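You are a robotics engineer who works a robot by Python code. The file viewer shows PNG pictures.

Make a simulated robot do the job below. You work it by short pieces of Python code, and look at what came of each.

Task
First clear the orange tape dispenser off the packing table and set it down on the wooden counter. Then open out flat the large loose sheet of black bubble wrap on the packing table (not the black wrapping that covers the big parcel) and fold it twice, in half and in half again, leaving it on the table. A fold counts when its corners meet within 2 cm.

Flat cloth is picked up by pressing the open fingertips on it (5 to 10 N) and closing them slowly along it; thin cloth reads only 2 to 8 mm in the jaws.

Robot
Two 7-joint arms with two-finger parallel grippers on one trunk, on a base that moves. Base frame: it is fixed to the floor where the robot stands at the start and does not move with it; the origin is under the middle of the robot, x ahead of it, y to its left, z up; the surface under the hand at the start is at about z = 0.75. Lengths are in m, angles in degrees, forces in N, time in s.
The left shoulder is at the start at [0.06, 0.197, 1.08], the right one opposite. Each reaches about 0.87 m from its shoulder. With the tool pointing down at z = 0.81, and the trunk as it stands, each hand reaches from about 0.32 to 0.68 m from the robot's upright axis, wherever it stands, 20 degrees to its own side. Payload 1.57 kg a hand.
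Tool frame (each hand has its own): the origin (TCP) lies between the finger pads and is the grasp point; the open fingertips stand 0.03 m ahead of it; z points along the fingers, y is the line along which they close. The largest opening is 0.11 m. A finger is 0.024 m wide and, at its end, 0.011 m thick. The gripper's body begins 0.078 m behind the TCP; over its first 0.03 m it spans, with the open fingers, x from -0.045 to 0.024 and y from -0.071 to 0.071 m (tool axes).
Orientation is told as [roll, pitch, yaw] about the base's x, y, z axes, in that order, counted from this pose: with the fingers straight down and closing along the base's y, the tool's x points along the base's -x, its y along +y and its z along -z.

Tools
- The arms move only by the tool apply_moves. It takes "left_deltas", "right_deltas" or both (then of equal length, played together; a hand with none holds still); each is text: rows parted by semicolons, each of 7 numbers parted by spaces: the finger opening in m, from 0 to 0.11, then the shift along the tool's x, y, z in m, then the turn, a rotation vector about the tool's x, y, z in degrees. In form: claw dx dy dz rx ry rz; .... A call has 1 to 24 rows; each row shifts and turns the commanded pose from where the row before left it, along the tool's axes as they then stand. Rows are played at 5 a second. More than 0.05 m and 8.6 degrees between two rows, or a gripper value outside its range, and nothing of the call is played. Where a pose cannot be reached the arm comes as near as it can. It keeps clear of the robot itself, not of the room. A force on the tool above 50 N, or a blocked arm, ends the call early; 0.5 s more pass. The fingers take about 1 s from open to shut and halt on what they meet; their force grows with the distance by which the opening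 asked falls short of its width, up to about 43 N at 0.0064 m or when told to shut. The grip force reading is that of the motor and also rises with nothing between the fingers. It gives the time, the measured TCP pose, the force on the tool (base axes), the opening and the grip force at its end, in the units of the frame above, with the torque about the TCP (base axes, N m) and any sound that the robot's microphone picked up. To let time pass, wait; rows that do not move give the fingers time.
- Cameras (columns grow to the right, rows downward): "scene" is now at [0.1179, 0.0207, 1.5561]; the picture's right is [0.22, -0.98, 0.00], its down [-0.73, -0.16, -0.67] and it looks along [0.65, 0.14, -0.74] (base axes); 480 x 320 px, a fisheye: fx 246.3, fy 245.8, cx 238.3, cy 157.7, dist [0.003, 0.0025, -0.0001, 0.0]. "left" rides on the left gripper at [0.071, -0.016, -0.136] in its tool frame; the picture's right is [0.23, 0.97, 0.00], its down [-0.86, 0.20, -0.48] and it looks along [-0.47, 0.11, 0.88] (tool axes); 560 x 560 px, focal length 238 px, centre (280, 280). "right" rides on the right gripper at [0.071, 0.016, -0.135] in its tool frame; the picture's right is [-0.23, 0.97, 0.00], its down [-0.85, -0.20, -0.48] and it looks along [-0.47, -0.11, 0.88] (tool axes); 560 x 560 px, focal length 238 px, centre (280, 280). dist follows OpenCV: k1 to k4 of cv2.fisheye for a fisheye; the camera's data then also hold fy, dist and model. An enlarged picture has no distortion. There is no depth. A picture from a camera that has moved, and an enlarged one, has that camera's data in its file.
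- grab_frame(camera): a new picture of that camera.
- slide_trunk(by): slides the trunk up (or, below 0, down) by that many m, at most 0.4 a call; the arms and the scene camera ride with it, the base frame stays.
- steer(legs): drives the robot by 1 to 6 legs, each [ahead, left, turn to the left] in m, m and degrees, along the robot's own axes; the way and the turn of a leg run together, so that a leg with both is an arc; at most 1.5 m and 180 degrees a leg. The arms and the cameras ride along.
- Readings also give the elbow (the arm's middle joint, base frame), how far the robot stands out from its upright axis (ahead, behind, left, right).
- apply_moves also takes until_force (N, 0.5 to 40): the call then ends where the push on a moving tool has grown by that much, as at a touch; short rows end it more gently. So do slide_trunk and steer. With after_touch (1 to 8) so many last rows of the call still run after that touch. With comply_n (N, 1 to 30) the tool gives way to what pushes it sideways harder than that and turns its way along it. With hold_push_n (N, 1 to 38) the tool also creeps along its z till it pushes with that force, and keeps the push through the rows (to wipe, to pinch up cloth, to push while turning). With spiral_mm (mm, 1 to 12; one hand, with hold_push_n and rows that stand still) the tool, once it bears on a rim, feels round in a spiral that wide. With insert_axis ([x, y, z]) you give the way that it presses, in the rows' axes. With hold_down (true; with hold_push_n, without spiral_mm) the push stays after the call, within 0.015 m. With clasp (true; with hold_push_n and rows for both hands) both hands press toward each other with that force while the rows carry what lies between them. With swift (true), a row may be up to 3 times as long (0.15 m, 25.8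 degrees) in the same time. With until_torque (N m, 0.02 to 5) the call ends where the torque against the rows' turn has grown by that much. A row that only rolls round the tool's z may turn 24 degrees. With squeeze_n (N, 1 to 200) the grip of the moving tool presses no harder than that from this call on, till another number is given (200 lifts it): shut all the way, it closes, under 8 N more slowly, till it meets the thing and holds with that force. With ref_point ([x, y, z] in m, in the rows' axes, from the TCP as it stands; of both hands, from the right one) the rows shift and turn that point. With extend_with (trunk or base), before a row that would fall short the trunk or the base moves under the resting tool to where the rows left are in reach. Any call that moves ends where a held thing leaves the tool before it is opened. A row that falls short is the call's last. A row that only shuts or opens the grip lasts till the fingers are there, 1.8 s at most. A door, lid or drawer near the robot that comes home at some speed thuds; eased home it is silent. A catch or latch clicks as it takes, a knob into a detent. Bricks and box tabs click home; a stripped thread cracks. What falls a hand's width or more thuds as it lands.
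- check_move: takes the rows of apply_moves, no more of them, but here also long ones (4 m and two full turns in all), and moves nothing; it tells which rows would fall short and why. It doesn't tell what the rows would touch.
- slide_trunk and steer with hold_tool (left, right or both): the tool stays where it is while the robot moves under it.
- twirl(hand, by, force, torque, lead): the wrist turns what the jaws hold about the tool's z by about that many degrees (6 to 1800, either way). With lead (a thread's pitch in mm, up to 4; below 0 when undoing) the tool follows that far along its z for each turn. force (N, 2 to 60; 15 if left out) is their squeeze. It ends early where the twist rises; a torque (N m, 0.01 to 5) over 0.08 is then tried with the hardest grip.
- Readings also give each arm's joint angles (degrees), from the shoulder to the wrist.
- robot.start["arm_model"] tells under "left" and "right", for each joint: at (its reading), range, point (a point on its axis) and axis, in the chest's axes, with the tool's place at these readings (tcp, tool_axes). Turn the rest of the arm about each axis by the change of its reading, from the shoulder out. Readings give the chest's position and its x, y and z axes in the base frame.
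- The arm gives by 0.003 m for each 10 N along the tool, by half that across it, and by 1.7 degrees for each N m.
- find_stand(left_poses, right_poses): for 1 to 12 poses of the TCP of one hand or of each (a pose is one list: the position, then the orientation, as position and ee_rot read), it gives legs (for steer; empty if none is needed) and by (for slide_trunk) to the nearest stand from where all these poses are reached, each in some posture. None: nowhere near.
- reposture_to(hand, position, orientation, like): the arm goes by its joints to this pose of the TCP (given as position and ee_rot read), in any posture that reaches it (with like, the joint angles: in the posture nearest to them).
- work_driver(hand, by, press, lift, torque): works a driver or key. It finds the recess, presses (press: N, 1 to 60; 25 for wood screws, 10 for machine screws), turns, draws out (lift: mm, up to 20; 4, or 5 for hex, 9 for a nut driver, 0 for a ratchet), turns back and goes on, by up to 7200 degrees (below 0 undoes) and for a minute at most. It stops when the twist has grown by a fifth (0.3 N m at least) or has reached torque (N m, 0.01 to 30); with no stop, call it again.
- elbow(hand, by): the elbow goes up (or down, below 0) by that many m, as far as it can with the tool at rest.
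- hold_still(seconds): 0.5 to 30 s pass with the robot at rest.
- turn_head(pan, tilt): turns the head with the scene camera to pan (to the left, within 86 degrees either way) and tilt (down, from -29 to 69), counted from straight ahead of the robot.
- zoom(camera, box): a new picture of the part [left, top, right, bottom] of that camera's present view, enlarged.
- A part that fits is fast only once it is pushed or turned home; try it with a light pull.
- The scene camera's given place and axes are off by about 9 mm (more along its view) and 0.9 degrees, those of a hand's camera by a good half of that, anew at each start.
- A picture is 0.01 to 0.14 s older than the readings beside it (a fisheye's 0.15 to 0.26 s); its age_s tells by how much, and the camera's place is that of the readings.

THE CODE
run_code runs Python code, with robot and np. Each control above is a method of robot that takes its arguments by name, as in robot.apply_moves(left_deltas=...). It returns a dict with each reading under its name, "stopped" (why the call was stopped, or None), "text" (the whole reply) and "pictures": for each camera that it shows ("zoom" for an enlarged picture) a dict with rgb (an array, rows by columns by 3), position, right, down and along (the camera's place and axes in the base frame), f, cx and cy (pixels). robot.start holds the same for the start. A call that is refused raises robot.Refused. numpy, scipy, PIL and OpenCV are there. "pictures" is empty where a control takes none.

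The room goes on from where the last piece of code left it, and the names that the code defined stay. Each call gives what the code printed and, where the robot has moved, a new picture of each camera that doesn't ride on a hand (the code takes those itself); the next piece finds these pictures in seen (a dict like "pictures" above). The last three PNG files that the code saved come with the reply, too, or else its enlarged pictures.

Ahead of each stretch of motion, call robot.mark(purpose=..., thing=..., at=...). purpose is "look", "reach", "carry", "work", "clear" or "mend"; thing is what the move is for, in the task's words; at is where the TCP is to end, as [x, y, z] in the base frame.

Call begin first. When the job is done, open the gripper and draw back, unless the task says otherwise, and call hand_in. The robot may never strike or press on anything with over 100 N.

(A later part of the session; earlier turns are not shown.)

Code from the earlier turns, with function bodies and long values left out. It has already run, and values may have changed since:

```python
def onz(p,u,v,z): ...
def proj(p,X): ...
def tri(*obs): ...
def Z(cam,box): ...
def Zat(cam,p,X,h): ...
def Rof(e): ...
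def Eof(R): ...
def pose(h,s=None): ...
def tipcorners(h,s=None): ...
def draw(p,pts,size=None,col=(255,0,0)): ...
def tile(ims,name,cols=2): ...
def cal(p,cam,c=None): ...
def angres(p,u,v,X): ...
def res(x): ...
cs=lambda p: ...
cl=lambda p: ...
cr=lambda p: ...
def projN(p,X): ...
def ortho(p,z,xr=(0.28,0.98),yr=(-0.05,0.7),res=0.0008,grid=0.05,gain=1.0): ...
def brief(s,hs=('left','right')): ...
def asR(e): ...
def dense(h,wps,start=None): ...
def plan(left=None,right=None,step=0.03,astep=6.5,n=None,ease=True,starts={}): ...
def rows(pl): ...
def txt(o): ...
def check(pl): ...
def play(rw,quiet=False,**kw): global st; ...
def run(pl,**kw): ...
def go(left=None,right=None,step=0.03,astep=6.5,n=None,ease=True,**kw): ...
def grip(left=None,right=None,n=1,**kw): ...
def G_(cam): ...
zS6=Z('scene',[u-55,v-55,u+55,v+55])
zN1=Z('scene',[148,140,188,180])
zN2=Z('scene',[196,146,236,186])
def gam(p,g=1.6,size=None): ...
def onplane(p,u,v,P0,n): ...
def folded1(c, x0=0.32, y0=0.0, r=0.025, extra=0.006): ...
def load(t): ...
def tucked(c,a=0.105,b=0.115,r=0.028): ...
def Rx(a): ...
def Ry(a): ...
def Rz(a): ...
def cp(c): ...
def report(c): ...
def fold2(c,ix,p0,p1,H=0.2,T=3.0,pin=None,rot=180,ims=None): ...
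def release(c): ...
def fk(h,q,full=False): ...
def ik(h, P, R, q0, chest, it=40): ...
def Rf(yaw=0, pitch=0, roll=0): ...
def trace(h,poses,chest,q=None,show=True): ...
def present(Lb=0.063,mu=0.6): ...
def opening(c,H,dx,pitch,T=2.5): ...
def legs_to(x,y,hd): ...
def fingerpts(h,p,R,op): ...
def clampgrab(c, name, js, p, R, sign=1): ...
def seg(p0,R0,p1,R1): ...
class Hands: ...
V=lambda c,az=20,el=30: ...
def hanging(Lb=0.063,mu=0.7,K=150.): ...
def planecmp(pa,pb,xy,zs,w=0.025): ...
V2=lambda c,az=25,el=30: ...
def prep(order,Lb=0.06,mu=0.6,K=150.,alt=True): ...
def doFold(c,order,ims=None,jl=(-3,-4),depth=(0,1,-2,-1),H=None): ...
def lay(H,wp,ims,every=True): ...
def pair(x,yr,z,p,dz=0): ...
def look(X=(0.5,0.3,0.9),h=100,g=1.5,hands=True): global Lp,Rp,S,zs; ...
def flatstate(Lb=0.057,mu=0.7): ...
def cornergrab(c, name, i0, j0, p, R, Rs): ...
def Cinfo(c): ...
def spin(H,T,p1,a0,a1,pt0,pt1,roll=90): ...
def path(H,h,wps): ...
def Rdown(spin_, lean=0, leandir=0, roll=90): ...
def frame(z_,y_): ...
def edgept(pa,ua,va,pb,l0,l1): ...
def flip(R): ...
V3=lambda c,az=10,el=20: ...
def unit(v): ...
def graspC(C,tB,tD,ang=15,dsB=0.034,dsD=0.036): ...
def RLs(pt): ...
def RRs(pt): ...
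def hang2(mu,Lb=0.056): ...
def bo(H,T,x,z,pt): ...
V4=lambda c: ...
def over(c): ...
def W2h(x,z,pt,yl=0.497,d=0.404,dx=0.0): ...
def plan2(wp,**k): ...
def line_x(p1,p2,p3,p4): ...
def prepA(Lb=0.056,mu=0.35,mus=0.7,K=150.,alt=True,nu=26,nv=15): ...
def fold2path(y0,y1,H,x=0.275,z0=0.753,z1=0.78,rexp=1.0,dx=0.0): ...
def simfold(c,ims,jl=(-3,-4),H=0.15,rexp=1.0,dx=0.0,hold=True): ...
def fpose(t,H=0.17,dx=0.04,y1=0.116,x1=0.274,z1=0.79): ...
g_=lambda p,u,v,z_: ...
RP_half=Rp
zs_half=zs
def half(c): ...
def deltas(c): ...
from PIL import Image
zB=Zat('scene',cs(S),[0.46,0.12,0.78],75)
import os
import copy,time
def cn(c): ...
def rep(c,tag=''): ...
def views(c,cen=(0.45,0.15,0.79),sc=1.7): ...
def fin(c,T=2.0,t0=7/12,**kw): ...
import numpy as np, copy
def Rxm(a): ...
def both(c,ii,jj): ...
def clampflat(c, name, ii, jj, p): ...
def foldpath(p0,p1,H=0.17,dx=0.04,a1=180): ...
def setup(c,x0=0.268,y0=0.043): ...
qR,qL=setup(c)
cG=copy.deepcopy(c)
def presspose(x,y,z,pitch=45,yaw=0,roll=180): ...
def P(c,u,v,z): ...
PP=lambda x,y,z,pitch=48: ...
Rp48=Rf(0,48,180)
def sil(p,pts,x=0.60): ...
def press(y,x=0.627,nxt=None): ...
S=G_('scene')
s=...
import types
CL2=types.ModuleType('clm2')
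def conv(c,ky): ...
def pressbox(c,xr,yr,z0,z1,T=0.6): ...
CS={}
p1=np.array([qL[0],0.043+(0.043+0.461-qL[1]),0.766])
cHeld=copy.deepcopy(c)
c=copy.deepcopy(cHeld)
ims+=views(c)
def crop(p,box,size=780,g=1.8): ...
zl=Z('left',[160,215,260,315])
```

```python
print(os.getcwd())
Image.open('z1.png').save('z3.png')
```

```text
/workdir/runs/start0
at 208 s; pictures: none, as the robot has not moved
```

View /workdir/runs/start0/z3.png

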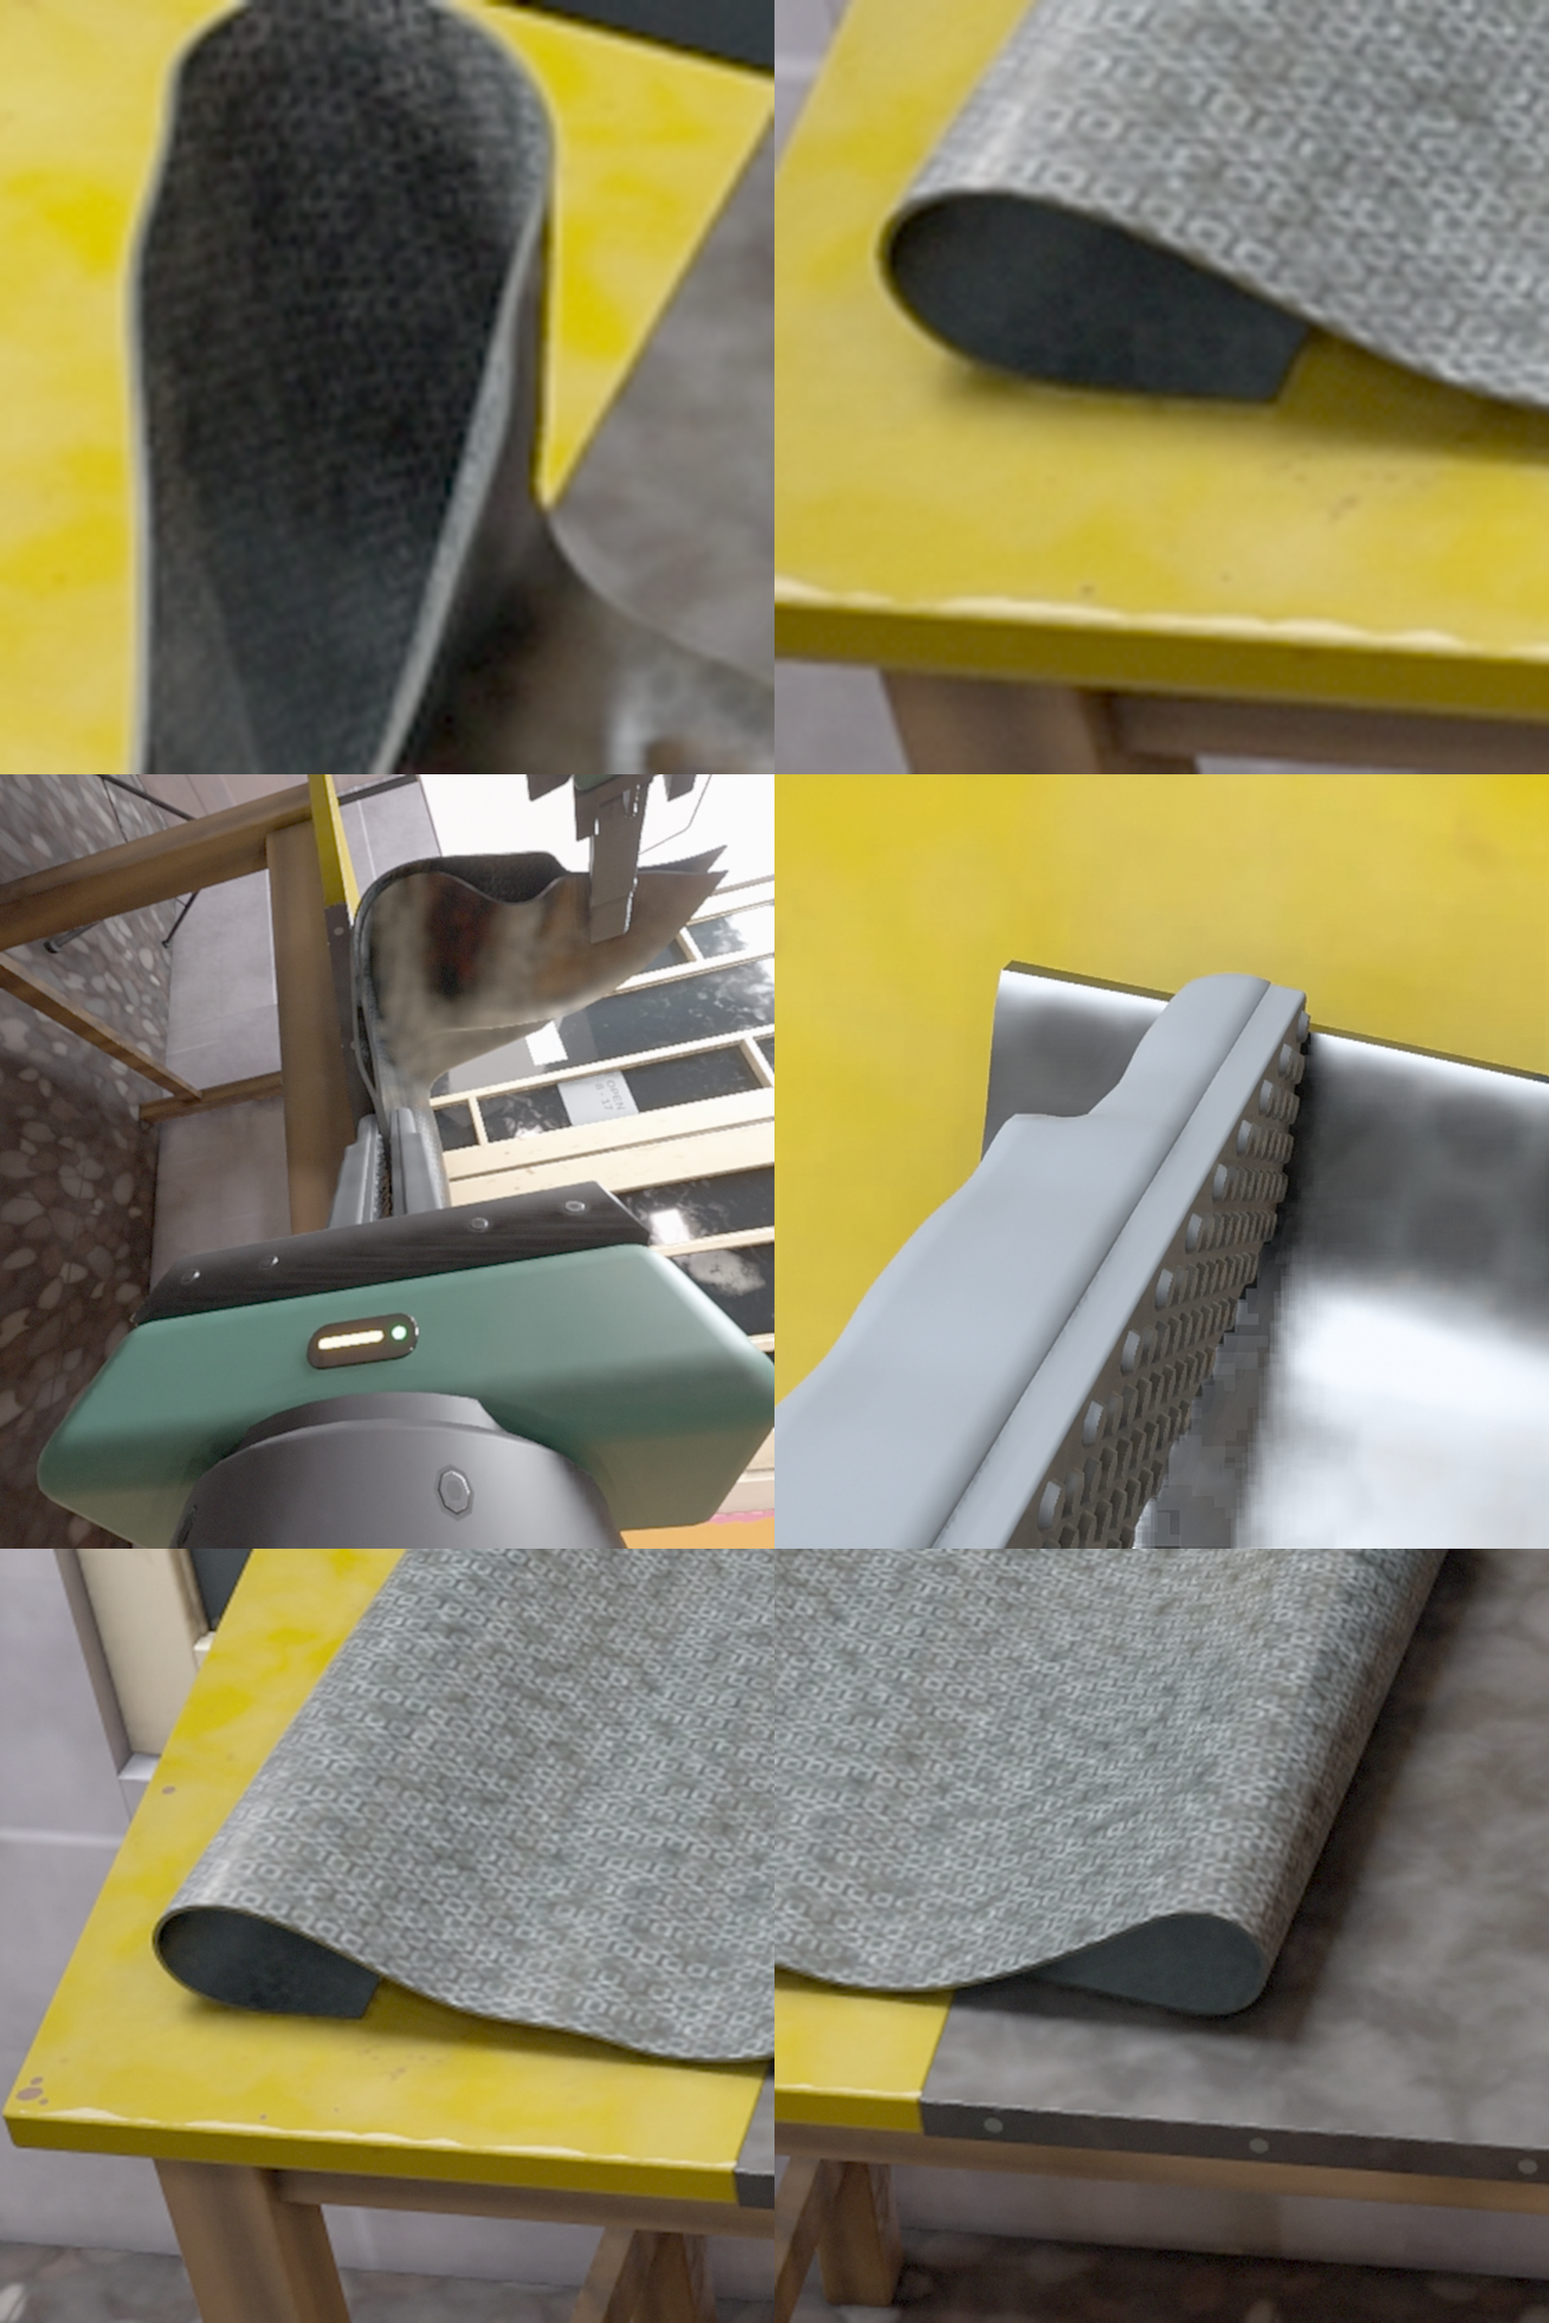

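```python
src='''
import numpy as np, copy, pickle, sys
from cl2 import Cloth
from h2 import *
X0,Y0=0.268,0.061
def mk(nu=30,nv=18,alt=True,K=150.,mu=0.35,thy=85,h=0.0045,Lb=0.056):
    c=Cloth(nu=nu,nv=nv,W=0.78,L=0.461,Lb=Lb,K=K,mu=mu,mus=mu,alt=alt,h=h);c.table=False
    u=c.UV[:,0];W=c.W
    c.X=np.c_[X0+np.minimum(u,W-u),Y0+c.UV[:,1],0.752+h*(0.5+0.5*np.sign(np.round(W/2-u,6)))]
    c.thy=c.hw*np.radians(thy)/c.cell
    c.run(0.6);return c
def rs(c,tag=''):
    B,C,A,D=c.corners();P=dict(B=B,C=C,D=D)
    s=' '.join(f"{k}({(v-A)[0]*1e3:.0f},{(v-A)[1]*1e3:.0f},{(v-A)[2]*1e3:.0f})" for k,v in P.items())
    M=np.array([A,B,C,D]);d=np.linalg.norm(M[:,None]-M[None],axis=2);d2=np.linalg.norm(M[:,None,:2]-M[None,:,:2],axis=2)
    F=(c.X[c.I[c.nu//2,-1]]-c.X[c.I[c.nu//2,0]])*1e3
    return f"{tag}: A {np.round(A[:2],3)} {s} CD({(C-D)[0]*1e3:.0f},{(C-D)[1]*1e3:.0f}) far({F[0]:.0f},{F[1]:.0f},{F[2]:.0f}) max3d {d.max()*1e3:.0f} max2d {d2.max()*1e3:.0f} top {c.X[:,2].max()-0.75:.3f}"
def pressbox(c,xr,yr,z0,z1,T=0.6):
    for z in np.linspace(z0,z1,20):
        c.box={'p':((xr[0],yr[0],z),(xr[1],yr[1],2))};c.run(T/20)
    c.run(0.1)
    for z in np.linspace(z1,z0,6):
        c.box={'p':((xr[0],yr[0],z),(xr[1],yr[1],2))};c.run(T/20)
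    c.box={};c.run(0.2)
def hold(c,name,ix):
    p=c.X[ix].mean(0);c.grab(name,ix,p,np.eye(3));return p
def dofold(c,pB=0.0,dy=0.0,dx=0.0,T=2.4,log=None,jl=(-3,-2)):
    qL=clampflat(c,'L',[0,1],[c.nv+jl[0],c.nv+jl[1]],[X0,Y0,0.7545]);c.run(0.1,L=lambda t:(qL,np.eye(3)))
    ixR=both(c,[0,1],[0,1]);hold(c,'R',ixR[4:] if pB>0 else ixR)
    p1=np.array([qL[0]+dx,Y0+(Y0+0.461-qL[1])+dy,0.7645]);f=foldpath(qL,p1);done=pB<=0
    for k in range(24):
        c.run(T/24,L=lambda s:f((k+s)/24))
        B,C,A,D=c.corners()
        if not done and A[1]-B[1]>=pB:
            hold(c,'R',ixR);done=True
            if log is not None: log.append(rs(c,f'clamp at t={(k+1)/24:.2f}'))
    c.run(0.2);return p1
'''
open('h3.py','w').write(src)
exp='''
from h3 import *
from multiprocessing import Pool
def job(a):
    kw,pB=a;log=[str(a)]
    c=mk(**kw);log.append(rs(c,'flat'))
    dofold(c,pB,log=log);log.append(rs(c,'held'));ch=copy.deepcopy(c)
    del c.grips['R'];c.run(0.3);del c.grips['L'];c.run(0.8);log.append(rs(c,'free'));cf=copy.deepcopy(c)
    pressbox(c,(0.2,0.7),(0.23,0.4),0.82,0.768,T=0.8);c.run(0.4);log.append(rs(c,'free then pressed'));cp=c
    c=copy.deepcopy(ch);pressbox(c,(0.2,0.7),(0.23,0.4),0.82,0.768,T=0.8)
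    del c.grips['R'];c.run(0.3);del c.grips['L'];c.run(0.8);log.append(rs(c,'pressed held then free'))
    return log,[ch,cf,cp,c]
if __name__=='__main__':
    jobs=eval(sys.argv[1])
    with Pool(2) as P: R=P.map(job,jobs,1)
    pickle.dump(R,open('res.pkl','wb'))
    for l,_ in R: print('\\n'.join(l))
'''
open('e1.py','w').write(exp)
import subprocess,sys
def sh(script,arg,to=1500):
    t0=time.time();r=subprocess.run([sys.executable,script,arg],capture_output=True,text=True,timeout=to,env=dict(os.environ,OMP_NUM_THREADS='1',OPENBLAS_NUM_THREADS='1'));print(r.stdout,r.stderr[-1500:],round(time.time()-t0))
sh('e1.py',"[(dict(),0.0),(dict(),0.015)]")
```

```text
({}, 0.0)
flat: A [0.268 0.061] B(1,0,4) C(1,461,4) D(0,461,0) CD(1,-0) far(-0,461,0) max3d 461 max2d 461 top 0.023
held: A [0.268 0.061] B(0,0,4) C(-1,0,9) D(1,-0,13) CD(-2,0) far(-11,-14,38) max3d 13 max2d 2 top 0.063
free: A [0.268 0.061] B(3,-7,4) C(7,-13,9) D(-11,24,13) CD(18,-37) far(-17,-6,47) max3d 42 max2d 41 top 0.060
free then pressed: A [0.268 0.061] B(8,-16,4) C(7,-13,9) D(-3,10,13) CD(10,-23) far(-9,2,48) max3d 30 max2d 28 top 0.050
pressed held then free: A [0.267 0.064] B(7,-14,4) C(4,-11,9) D(-7,14,13) CD(10,-25) far(-14,-0,52) max3d 33 max2d 31 top 0.054
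({}, 0.015)
flat: A [0.268 0.061] B(1,0,4) C(1,461,4) D(0,461,0) CD(1,-0) far(-0,461,0) max3d 461 max2d 461 top 0.023
held: A [0.268 0.061] B(5,-10,4) C(-1,0,8) D(1,-0,13) CD(-1,0) far(-9,-10,39) max3d 14 max2d 12 top 0.061
free: A [0.268 0.06 ] B(6,-11,4) C(4,-9,9) D(-11,23,13) CD(15,-32) far(-17,-7,47) max3d 39 max2d 38 top 0.060
free then pressed: A [0.268 0.061] B(9,-17,4) C(8,-14,9) D(-3,9,13) CD(10,-23) far(-9,1,49) max3d 29 max2d 28 top 0.051
pressed held then free: A [0.268 0.061] B(7,-14,4) C(3,-9,9) D(-8,17,13) CD(11,-26) far(-15,-1,53) max3d 35 max2d 34 top 0.054
  51
at 208 s; pictures: none, as the robot has not moved
```

```python
import pickle,importlib
sys.path.insert(0,os.getcwd())
import cl2,h3
from PIL import ImageDraw
def sect(c,rows=(0,7,13),size=(620,230),y0=0.02,sc=2000):
    ims=[]
    for i in rows:
        im=Image.new('RGB',size,(255,255,255));D=ImageDraw.Draw(im)
        Pp=lambda X:[(size[0]-(x[1]-y0)*sc,size[1]-20-(x[2]-0.75)*sc) for x in X]
        for ii,col in ((i,(220,0,0)),(c.nu-i,(0,0,220))):
            pts=Pp(c.X[c.I[ii]]);D.line(pts,fill=col,width=2)
            for p in pts: D.ellipse([p[0]-3,p[1]-3,p[0]+3,p[1]+3],fill=col)
        ims.append(im)
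    return ims
R_=pickle.load(open('res.pkl','rb'))
ims=[]
for c in R_[0][1]: ims+=sect(c)
def grid(ims,name,cols):
    w,h=ims[0].size;o=Image.new('RGB',(w*cols,h*((len(ims)+cols-1)//cols)),(255,255,255))
    for k,im in enumerate(ims): o.paste(im,((k%cols)*w,(k//cols)*h))
    o.save(name)
grid(ims,'m1.png',3)
```

```text
at 208 s; pictures: m1.png
```

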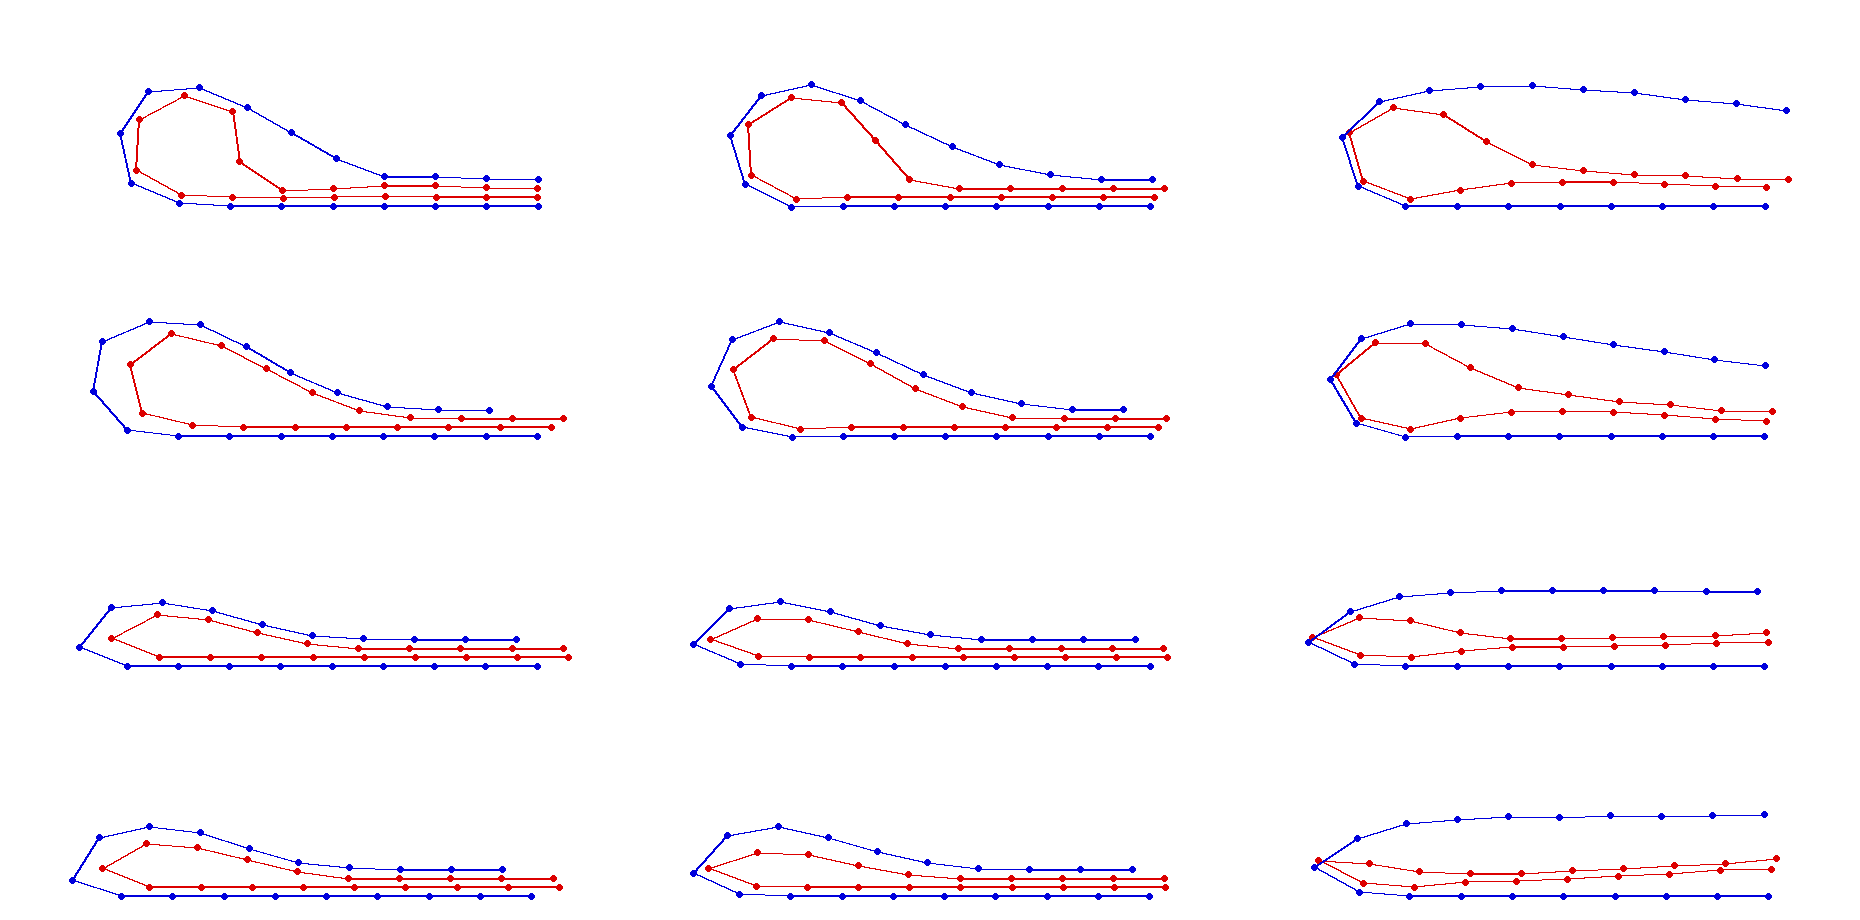

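```python
exp='''
from h3 import *
from multiprocessing import Pool
def setc(c,off,T=0.6):
    I=c.I;cs=dict(A=[I[-1,0],I[-2,0]],B=[I[0,0],I[1,0]],C=[I[0,-1],I[1,-1]],D=[I[-1,-1],I[-2,-1]]);A=c.X[cs['A'][0]].copy();paths={}
    for k,ix in cs.items():
        if k not in off: continue
        ix=ix[:1];p=hold(c,k,ix);d=np.r_[A[:2]+off[k]-c.X[ix[0],:2],0]
        paths[k]=(lambda p,d:(lambda s:(p+d*s,np.eye(3))))(p,d)
    c.run(T,**paths);c.run(0.2);c.grips={};c.run(0.8)
def job(a):
    k,off=a;c=pickle.load(open('res.pkl','rb'))[0][1][k];c.grips={};log=[rs(c,str(a))]
    setc(c,{kk:np.array(v)*1e-3 for kk,v in off.items()});log.append(rs(c,'  ->'))
    return log,[c]
if __name__=='__main__':
    jobs=eval(sys.argv[1])
    with Pool(2) as P: R=P.map(job,jobs,1)
    pickle.dump(R,open('res2.pkl','wb'))
    for l,_ in R: print('\\n'.join(l))
'''
open('e2.py','w').write(exp)
sh('e2.py',"[(2,dict(A=(0,0),B=(3,-8),C=(3,-8),D=(0,0))),(2,dict(A=(0,0),B=(6,-16),C=(3,-8),D=(0,0))),(2,dict(A=(0,0),D=(0,0))),(2,dict(A=(0,0),D=(3,-6))),(1,dict(A=(0,0),B=(6,-16),C=(3,-8),D=(0,0))),(1,dict(A=(0,0),B=(8,-20),C=(3,-12),D=(0,0)))]")
ims=[]
for r in pickle.load(open('res2.pkl','rb')): ims+=sect(r[1][0])
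grid(ims,'m2.png',3)
```

```text
(2, {'A': (0, 0), 'B': (3, -8), 'C': (3, -8), 'D': (0, 0)}): A [0.268 0.061] B(8,-16,4) C(7,-13,9) D(-3,10,13) CD(10,-23) far(-9,2,48) max3d 30 max2d 28 top 0.050
  ->: A [0.268 0.062] B(7,-15,4) C(6,-12,9) D(-3,10,13) CD(9,-21) far(-9,2,47) max3d 28 max2d 27 top 0.049
(2, {'A': (0, 0), 'B': (6, -16), 'C': (3, -8), 'D': (0, 0)}): A [0.268 0.061] B(8,-16,4) C(7,-13,9) D(-3,10,13) CD(10,-23) far(-9,2,48) max3d 30 max2d 28 top 0.050
  ->: A [0.268 0.061] B(8,-16,4) C(5,-12,9) D(-3,9,13) CD(9,-21) far(-9,1,47) max3d 29 max2d 28 top 0.049
(2, {'A': (0, 0), 'D': (0, 0)}): A [0.268 0.061] B(8,-16,4) C(7,-13,9) D(-3,10,13) CD(10,-23) far(-9,2,48) max3d 30 max2d 28 top 0.050
  ->: A [0.268 0.061] B(8,-16,4) C(7,-14,9) D(-1,7,13) CD(9,-21) far(-8,2,48) max3d 27 max2d 25 top 0.049
(2, {'A': (0, 0), 'D': (3, -6)}): A [0.268 0.061] B(8,-16,4) C(7,-13,9) D(-3,10,13) CD(10,-23) far(-9,2,48) max3d 30 max2d 28 top 0.050
  ->: A [0.268 0.061] B(8,-17,4) C(8,-14,9) D(-2,8,13) CD(10,-23) far(-8,2,48) max3d 28 max2d 27 top 0.050
(1, {'A': (0, 0), 'B': (6, -16), 'C': (3, -8), 'D': (0, 0)}): A [0.268 0.061] B(3,-7,4) C(7,-13,9) D(-11,24,13) CD(18,-37) far(-17,-6,47) max3d 42 max2d 41 top 0.060
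  ->: A [0.268 0.061] B(7,-14,4) C(5,-13,9) D(-7,14,13) CD(12,-27) far(-12,-7,45) max3d 33 max2d 31 top 0.060
(1, {'A': (0, 0), 'B': (8, -20), 'C': (3, -12), 'D': (0, 0)}): A [0.268 0.061] B(3,-7,4) C(7,-13,9) D(-11,24,13) CD(18,-37) far(-17,-6,47) max3d 42 max2d 41 top 0.060
  ->: A [0.268 0.061] B(9,-18,4) C(5,-14,9) D(-6,11,13) CD(11,-25) far(-11,-9,45) max3d 33 max2d 32 top 0.060
  29
at 208 s; pictures: m2.png
```

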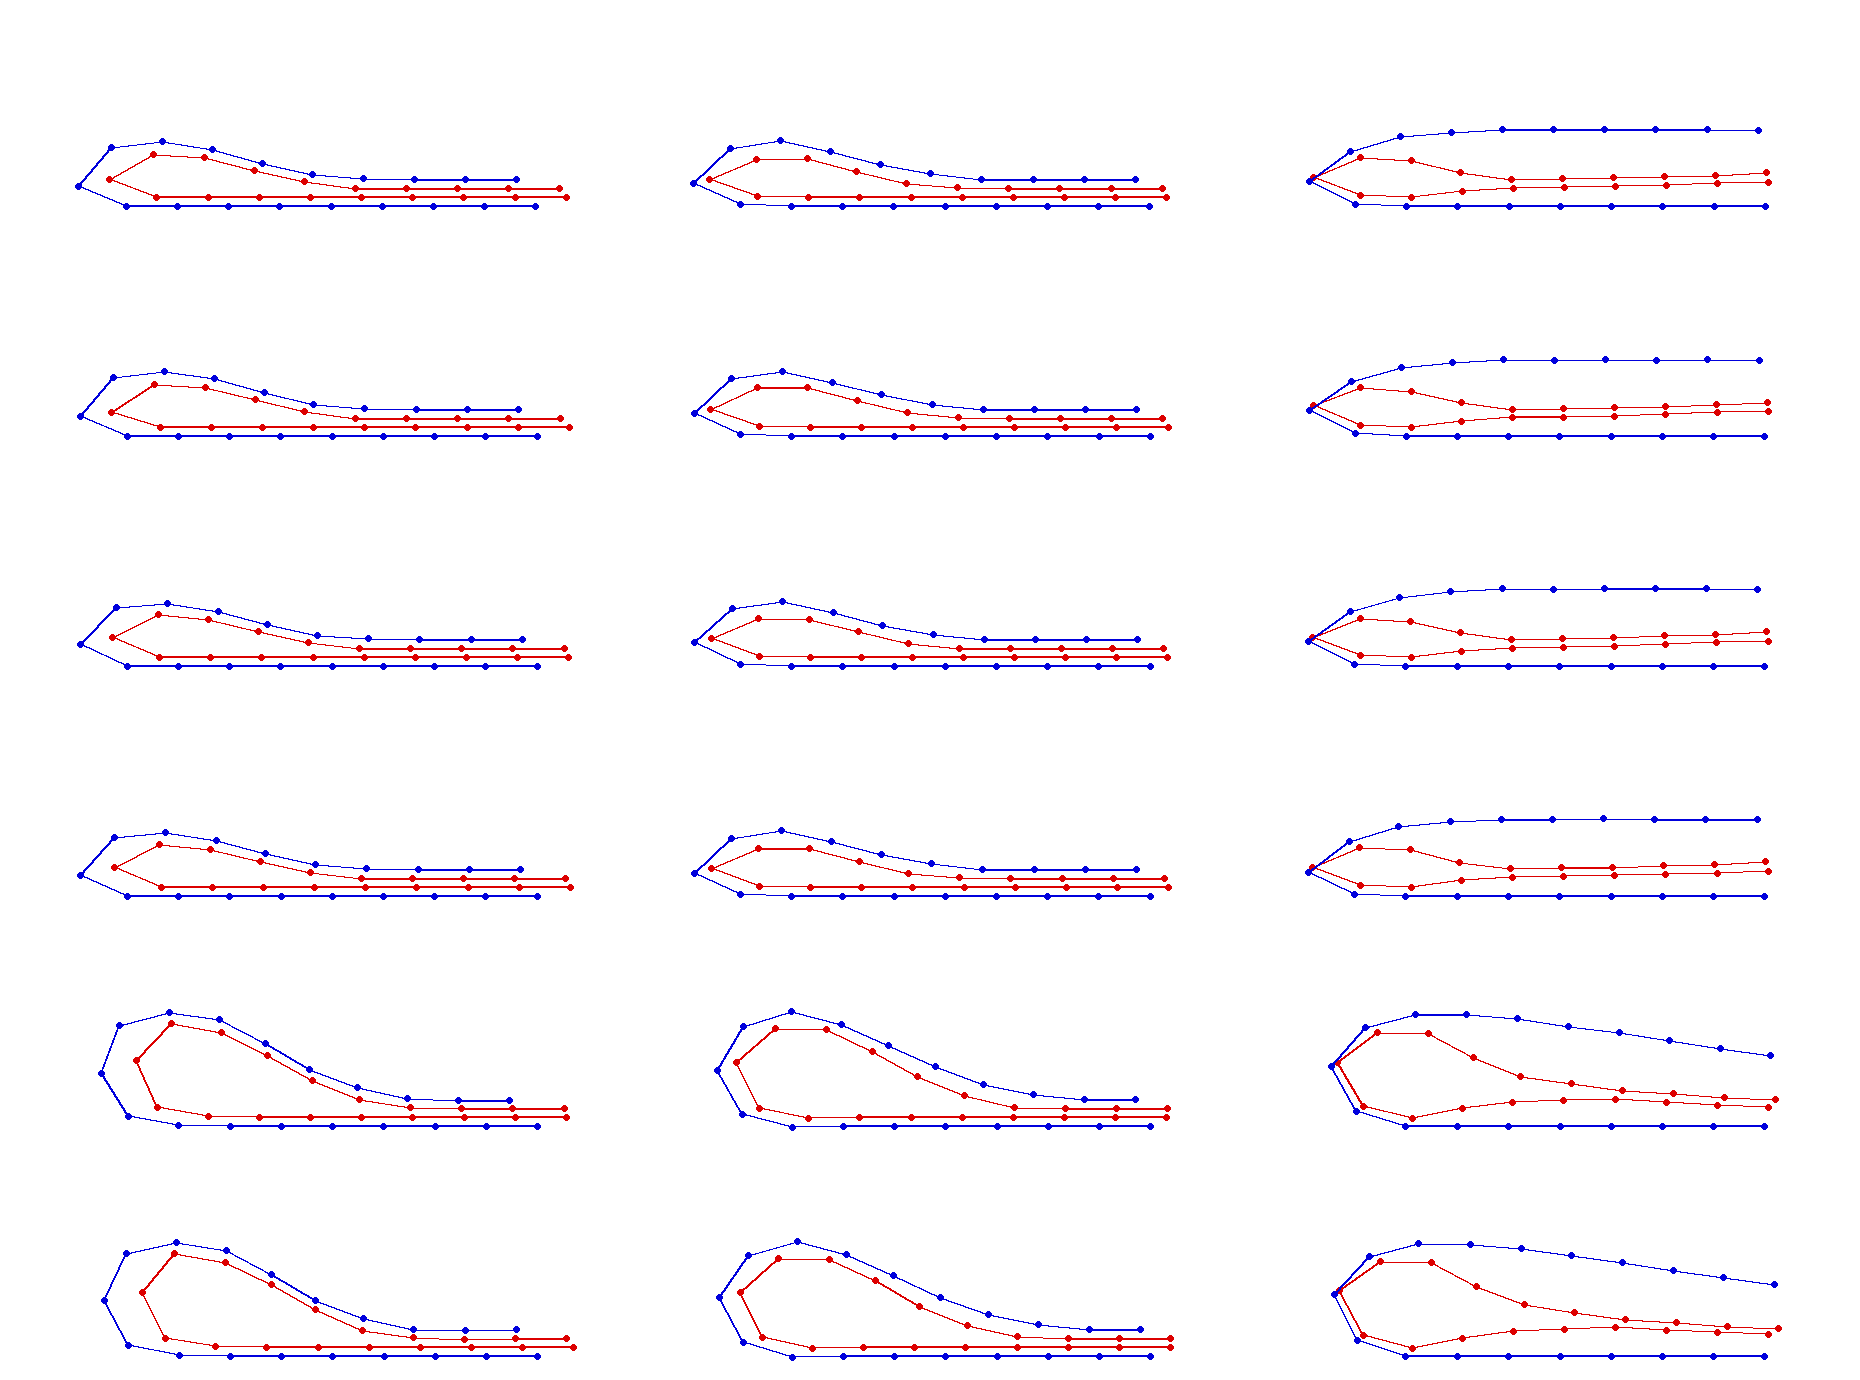

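```python
exp='''
from h3 import *
from multiprocessing import Pool
def job(a):
    xr,z1,held=a;c=pickle.load(open('res.pkl','rb'))[0][1][0 if held else 1];log=[]
    pressbox(c,xr,(0.23,0.4),0.82,z1,T=0.7)
    if held: del c.grips['R'];c.run(0.2);del c.grips['L']
    c.run(0.7);log.append(rs(c,str(a)))
    return log,[c]
if __name__=='__main__':
    jobs=eval(sys.argv[1])
    with Pool(2) as P: R=P.map(job,jobs,1)
    pickle.dump(R,open('res2.pkl','wb'))
    for l,_ in R: print('\\n'.join(l))
'''
open('e3.py','w').write(exp)
sh('e3.py',"[(xr,z,h) for h in (0,1) for xr in ((0.2,0.33),(0.2,0.48),(0.55,0.7),(0.2,0.7)) for z in (0.776,0.763)]")
ims=[]
for r in pickle.load(open('res2.pkl','rb')): ims+=sect(r[1][0],rows=(0,),size=(620,190))
grid(ims,'m2.png',2)
```

```text
((0.2, 0.33), 0.776, 0): A [0.268 0.061] B(3,-7,4) C(9,-10,9) D(-10,28,13) CD(19,-38) far(-18,2,50) max3d 43 max2d 42 top 0.059
((0.2, 0.33), 0.763, 0): A [0.268 0.061] B(11,-20,4) C(15,-20,9) D(-1,10,13) CD(16,-30) far(-9,3,54) max3d 34 max2d 34 top 0.063
((0.2, 0.48), 0.776, 0): A [0.268 0.061] B(4,-8,4) C(11,-9,9) D(-11,36,13) CD(22,-45) far(-19,9,54) max3d 51 max2d 50 top 0.058
((0.2, 0.48), 0.763, 0): A [0.267 0.063] B(5,-11,4) C(14,-11,9) D(-16,49,13) CD(30,-60) far(-27,14,60) max3d 68 max2d 68 top 0.064
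((0.55, 0.7), 0.776, 0): A [0.268 0.061] B(3,-7,4) C(8,-8,9) D(-8,28,13) CD(16,-36) far(-14,5,48) max3d 40 max2d 40 top 0.060
((0.55, 0.7), 0.763, 0): A [0.268 0.061] B(4,-10,4) C(4,-5,9) D(-8,24,13) CD(12,-29) far(-13,2,44) max3d 38 max2d 37 top 0.059
((0.2, 0.7), 0.776, 0): A [0.268 0.061] B(5,-11,4) C(8,-9,9) D(-8,26,13) CD(16,-35) far(-14,5,50) max3d 40 max2d 39 top 0.052
((0.2, 0.7), 0.763, 0): A [0.269 0.061] B(8,-16,4) C(8,-14,9) D(-2,9,13) CD(10,-22) far(-8,2,48) max3d 28 max2d 27 top 0.049
((0.2, 0.33), 0.776, 1): A [0.267 0.063] B(6,-12,4) C(6,-13,9) D(-12,23,13) CD(17,-36) far(-19,-6,51) max3d 40 max2d 40 top 0.060
((0.2, 0.33), 0.763, 1): A [0.267 0.064] B(7,-13,4) C(6,-13,9) D(-11,21,13) CD(16,-34) far(-19,-5,53) max3d 39 max2d 38 top 0.062
((0.2, 0.48), 0.776, 1): A [0.266 0.064] B(7,-15,4) C(6,-10,9) D(-7,18,13) CD(13,-28) far(-15,-0,52) max3d 37 max2d 36 top 0.054
((0.2, 0.48), 0.763, 1): A [0.266 0.065] B(8,-15,4) C(6,-12,9) D(-6,14,13) CD(12,-26) far(-13,0,52) max3d 33 max2d 31 top 0.054
((0.55, 0.7), 0.776, 1): A [0.268 0.061] B(3,-7,4) C(4,-17,9) D(-15,25,13) CD(19,-42) far(-23,-11,53) max3d 46 max2d 46 top 0.061
((0.55, 0.7), 0.763, 1): A [0.268 0.062] B(4,-9,4) C(5,-14,9) D(-11,25,13) CD(16,-38) far(-18,-4,53) max3d 42 max2d 42 top 0.061
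((0.2, 0.7), 0.776, 1): A [0.266 0.065] B(7,-14,4) C(5,-8,9) D(-5,15,13) CD(10,-23) far(-11,1,47) max3d 32 max2d 31 top 0.049
((0.2, 0.7), 0.763, 1): A [0.266 0.065] B(7,-14,4) C(4,-11,9) D(-6,13,13) CD(10,-24) far(-13,0,53) max3d 31 max2d 30 top 0.055
  90
at 208 s; pictures: m2.png
```

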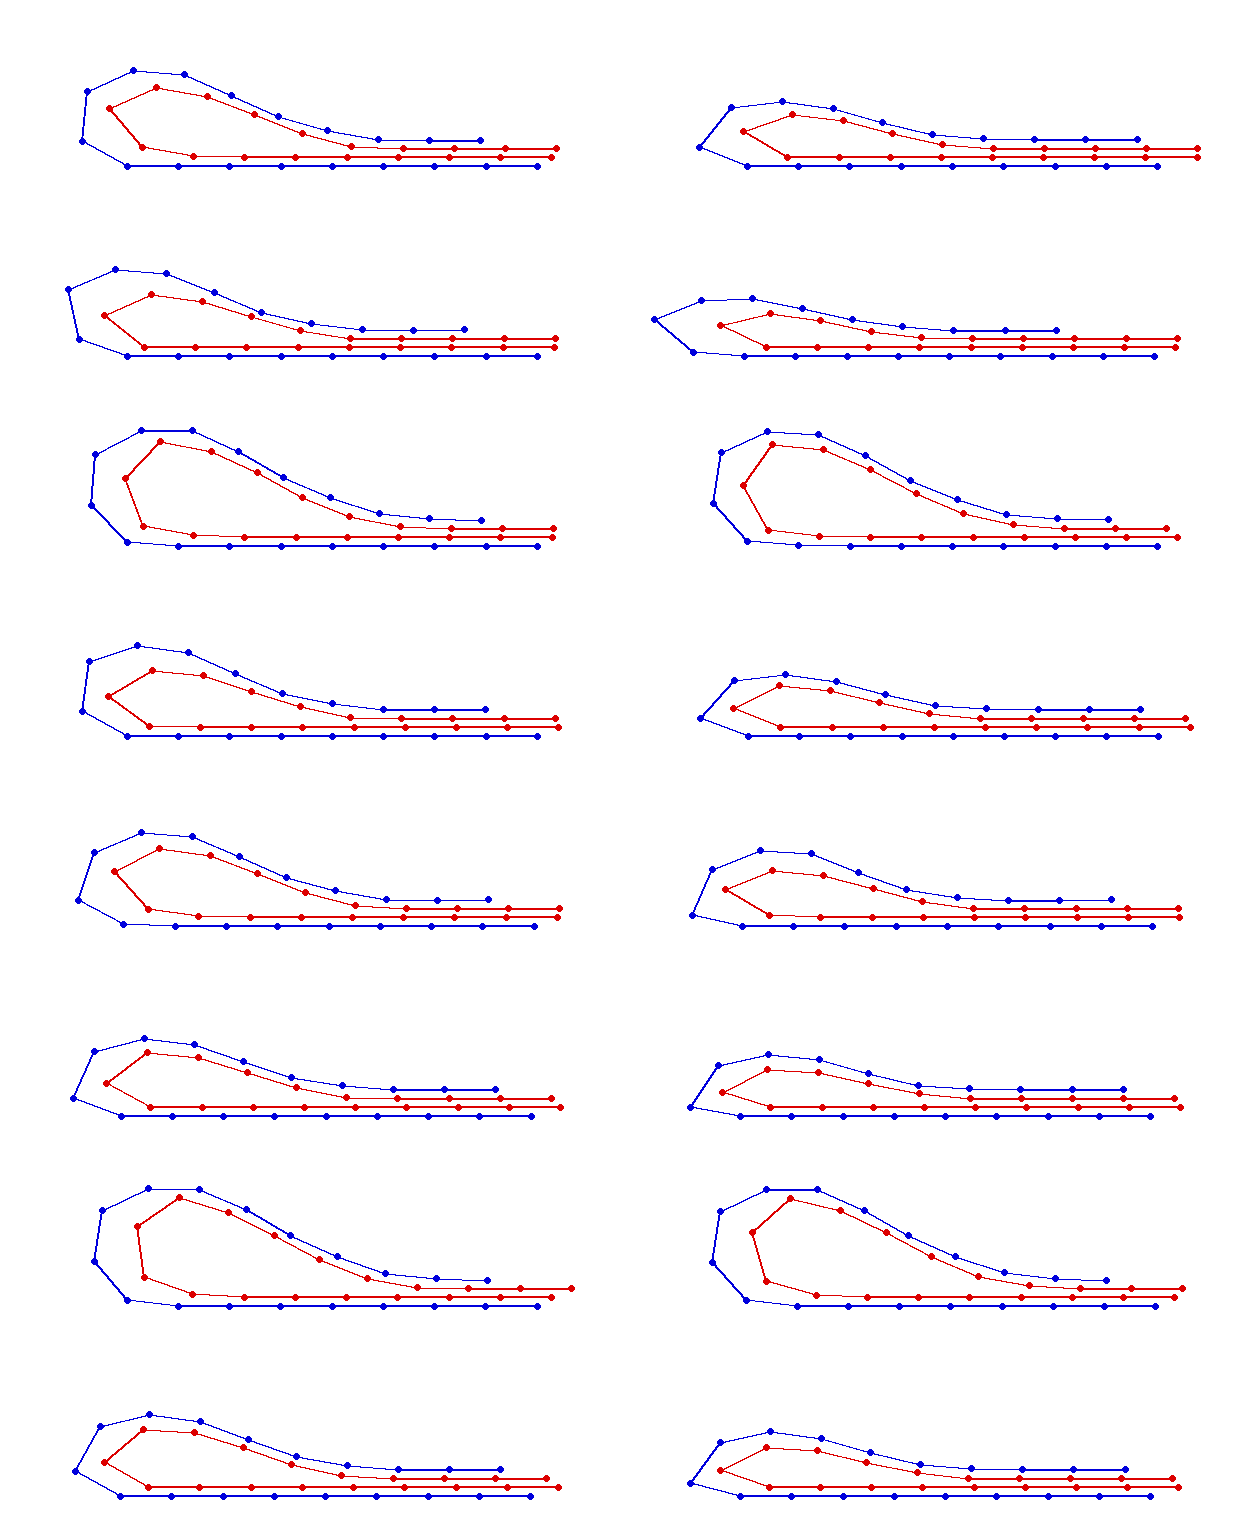

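```python
gL3=np.array([0.277,0.449,0.7535]);RL3=Rf(20,0,90)
pre=gL3-0.055*RL3[:,2]
wl=[(np.array([0.600,0.457,0.825]),Rp48,0.07),(np.array([0.49,0.45,0.865]),Rf(4,36,163),0.062),(np.array([0.34,0.44,0.85]),Rf(11,17,130),0.05),(np.array([0.235,0.432,0.80]),Rf(18,4,101),0.036),(pre,RL3,0.03)]
pl=plan(left=wl,step=0.035,astep=6.8)
ck=check(pl)
if 'every row is in reach' in ck['text']:
    robot.mark(purpose='reach',thing='black bubble wrap sheet',at=[float(v) for v in gL3])
    run(pl)
    look((0.45,0.28,0.76),100)
```

```text
21 rows: every row is in reach
t 213.7 stopped None
left [0.2246, 0.4339, 0.7526] [90.0, 0.3, -70.2] F [-0.1, -0.3, 0.1] open 0.0301 grip 0.0 J [93.4, 100.1, 11.5, 113.4, 108.0, 88.8, 54.3]
left joints allow a turn about the tool's z of: [240.0, -120.0] | robot x, y, heading: [-0.1219, -0.0105, 0.3]
at 214 s; pictures: scene, z2.png, z1.png
```

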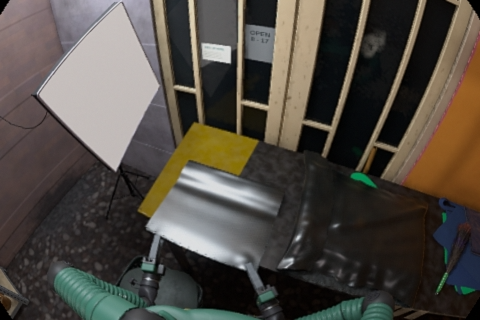

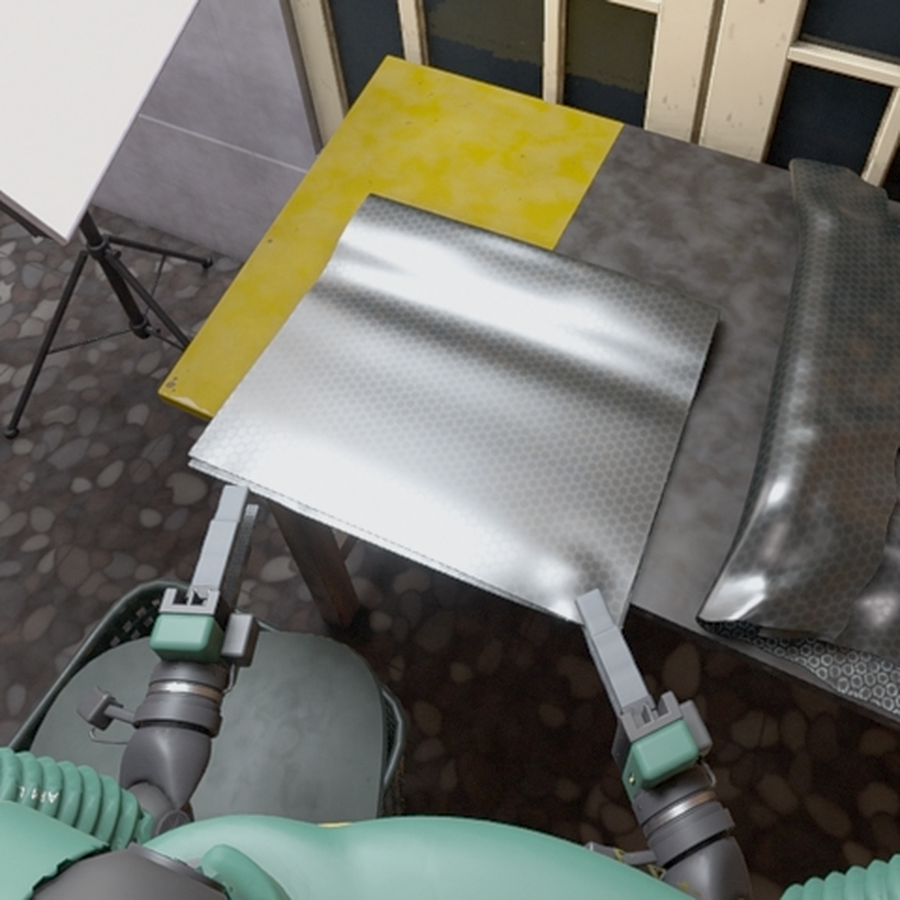

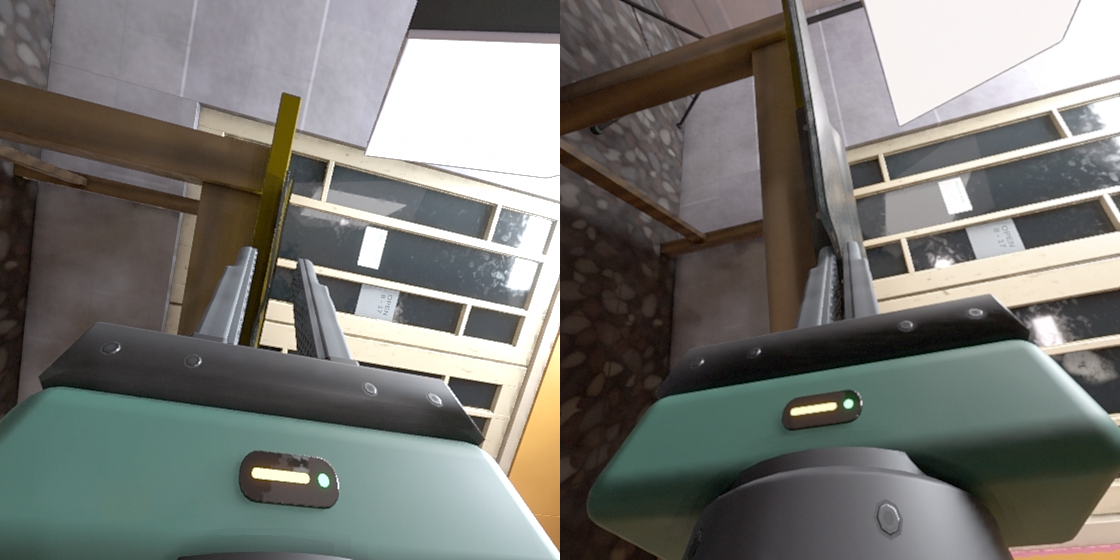

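```python
zC=Zat('scene',cs(S),[0.28,0.49,0.755],22)
zl=Z('left',[225,160,335,290])
zF=Zat('scene',cs(S),[0.63,0.29,0.76],62)
tile([gam(zC,1.3,800),gam(zl,1.6,800),gam(zF,1.3,800)],'m1.png',cols=2)
```

```text
at 214 s; pictures: m1.png
```

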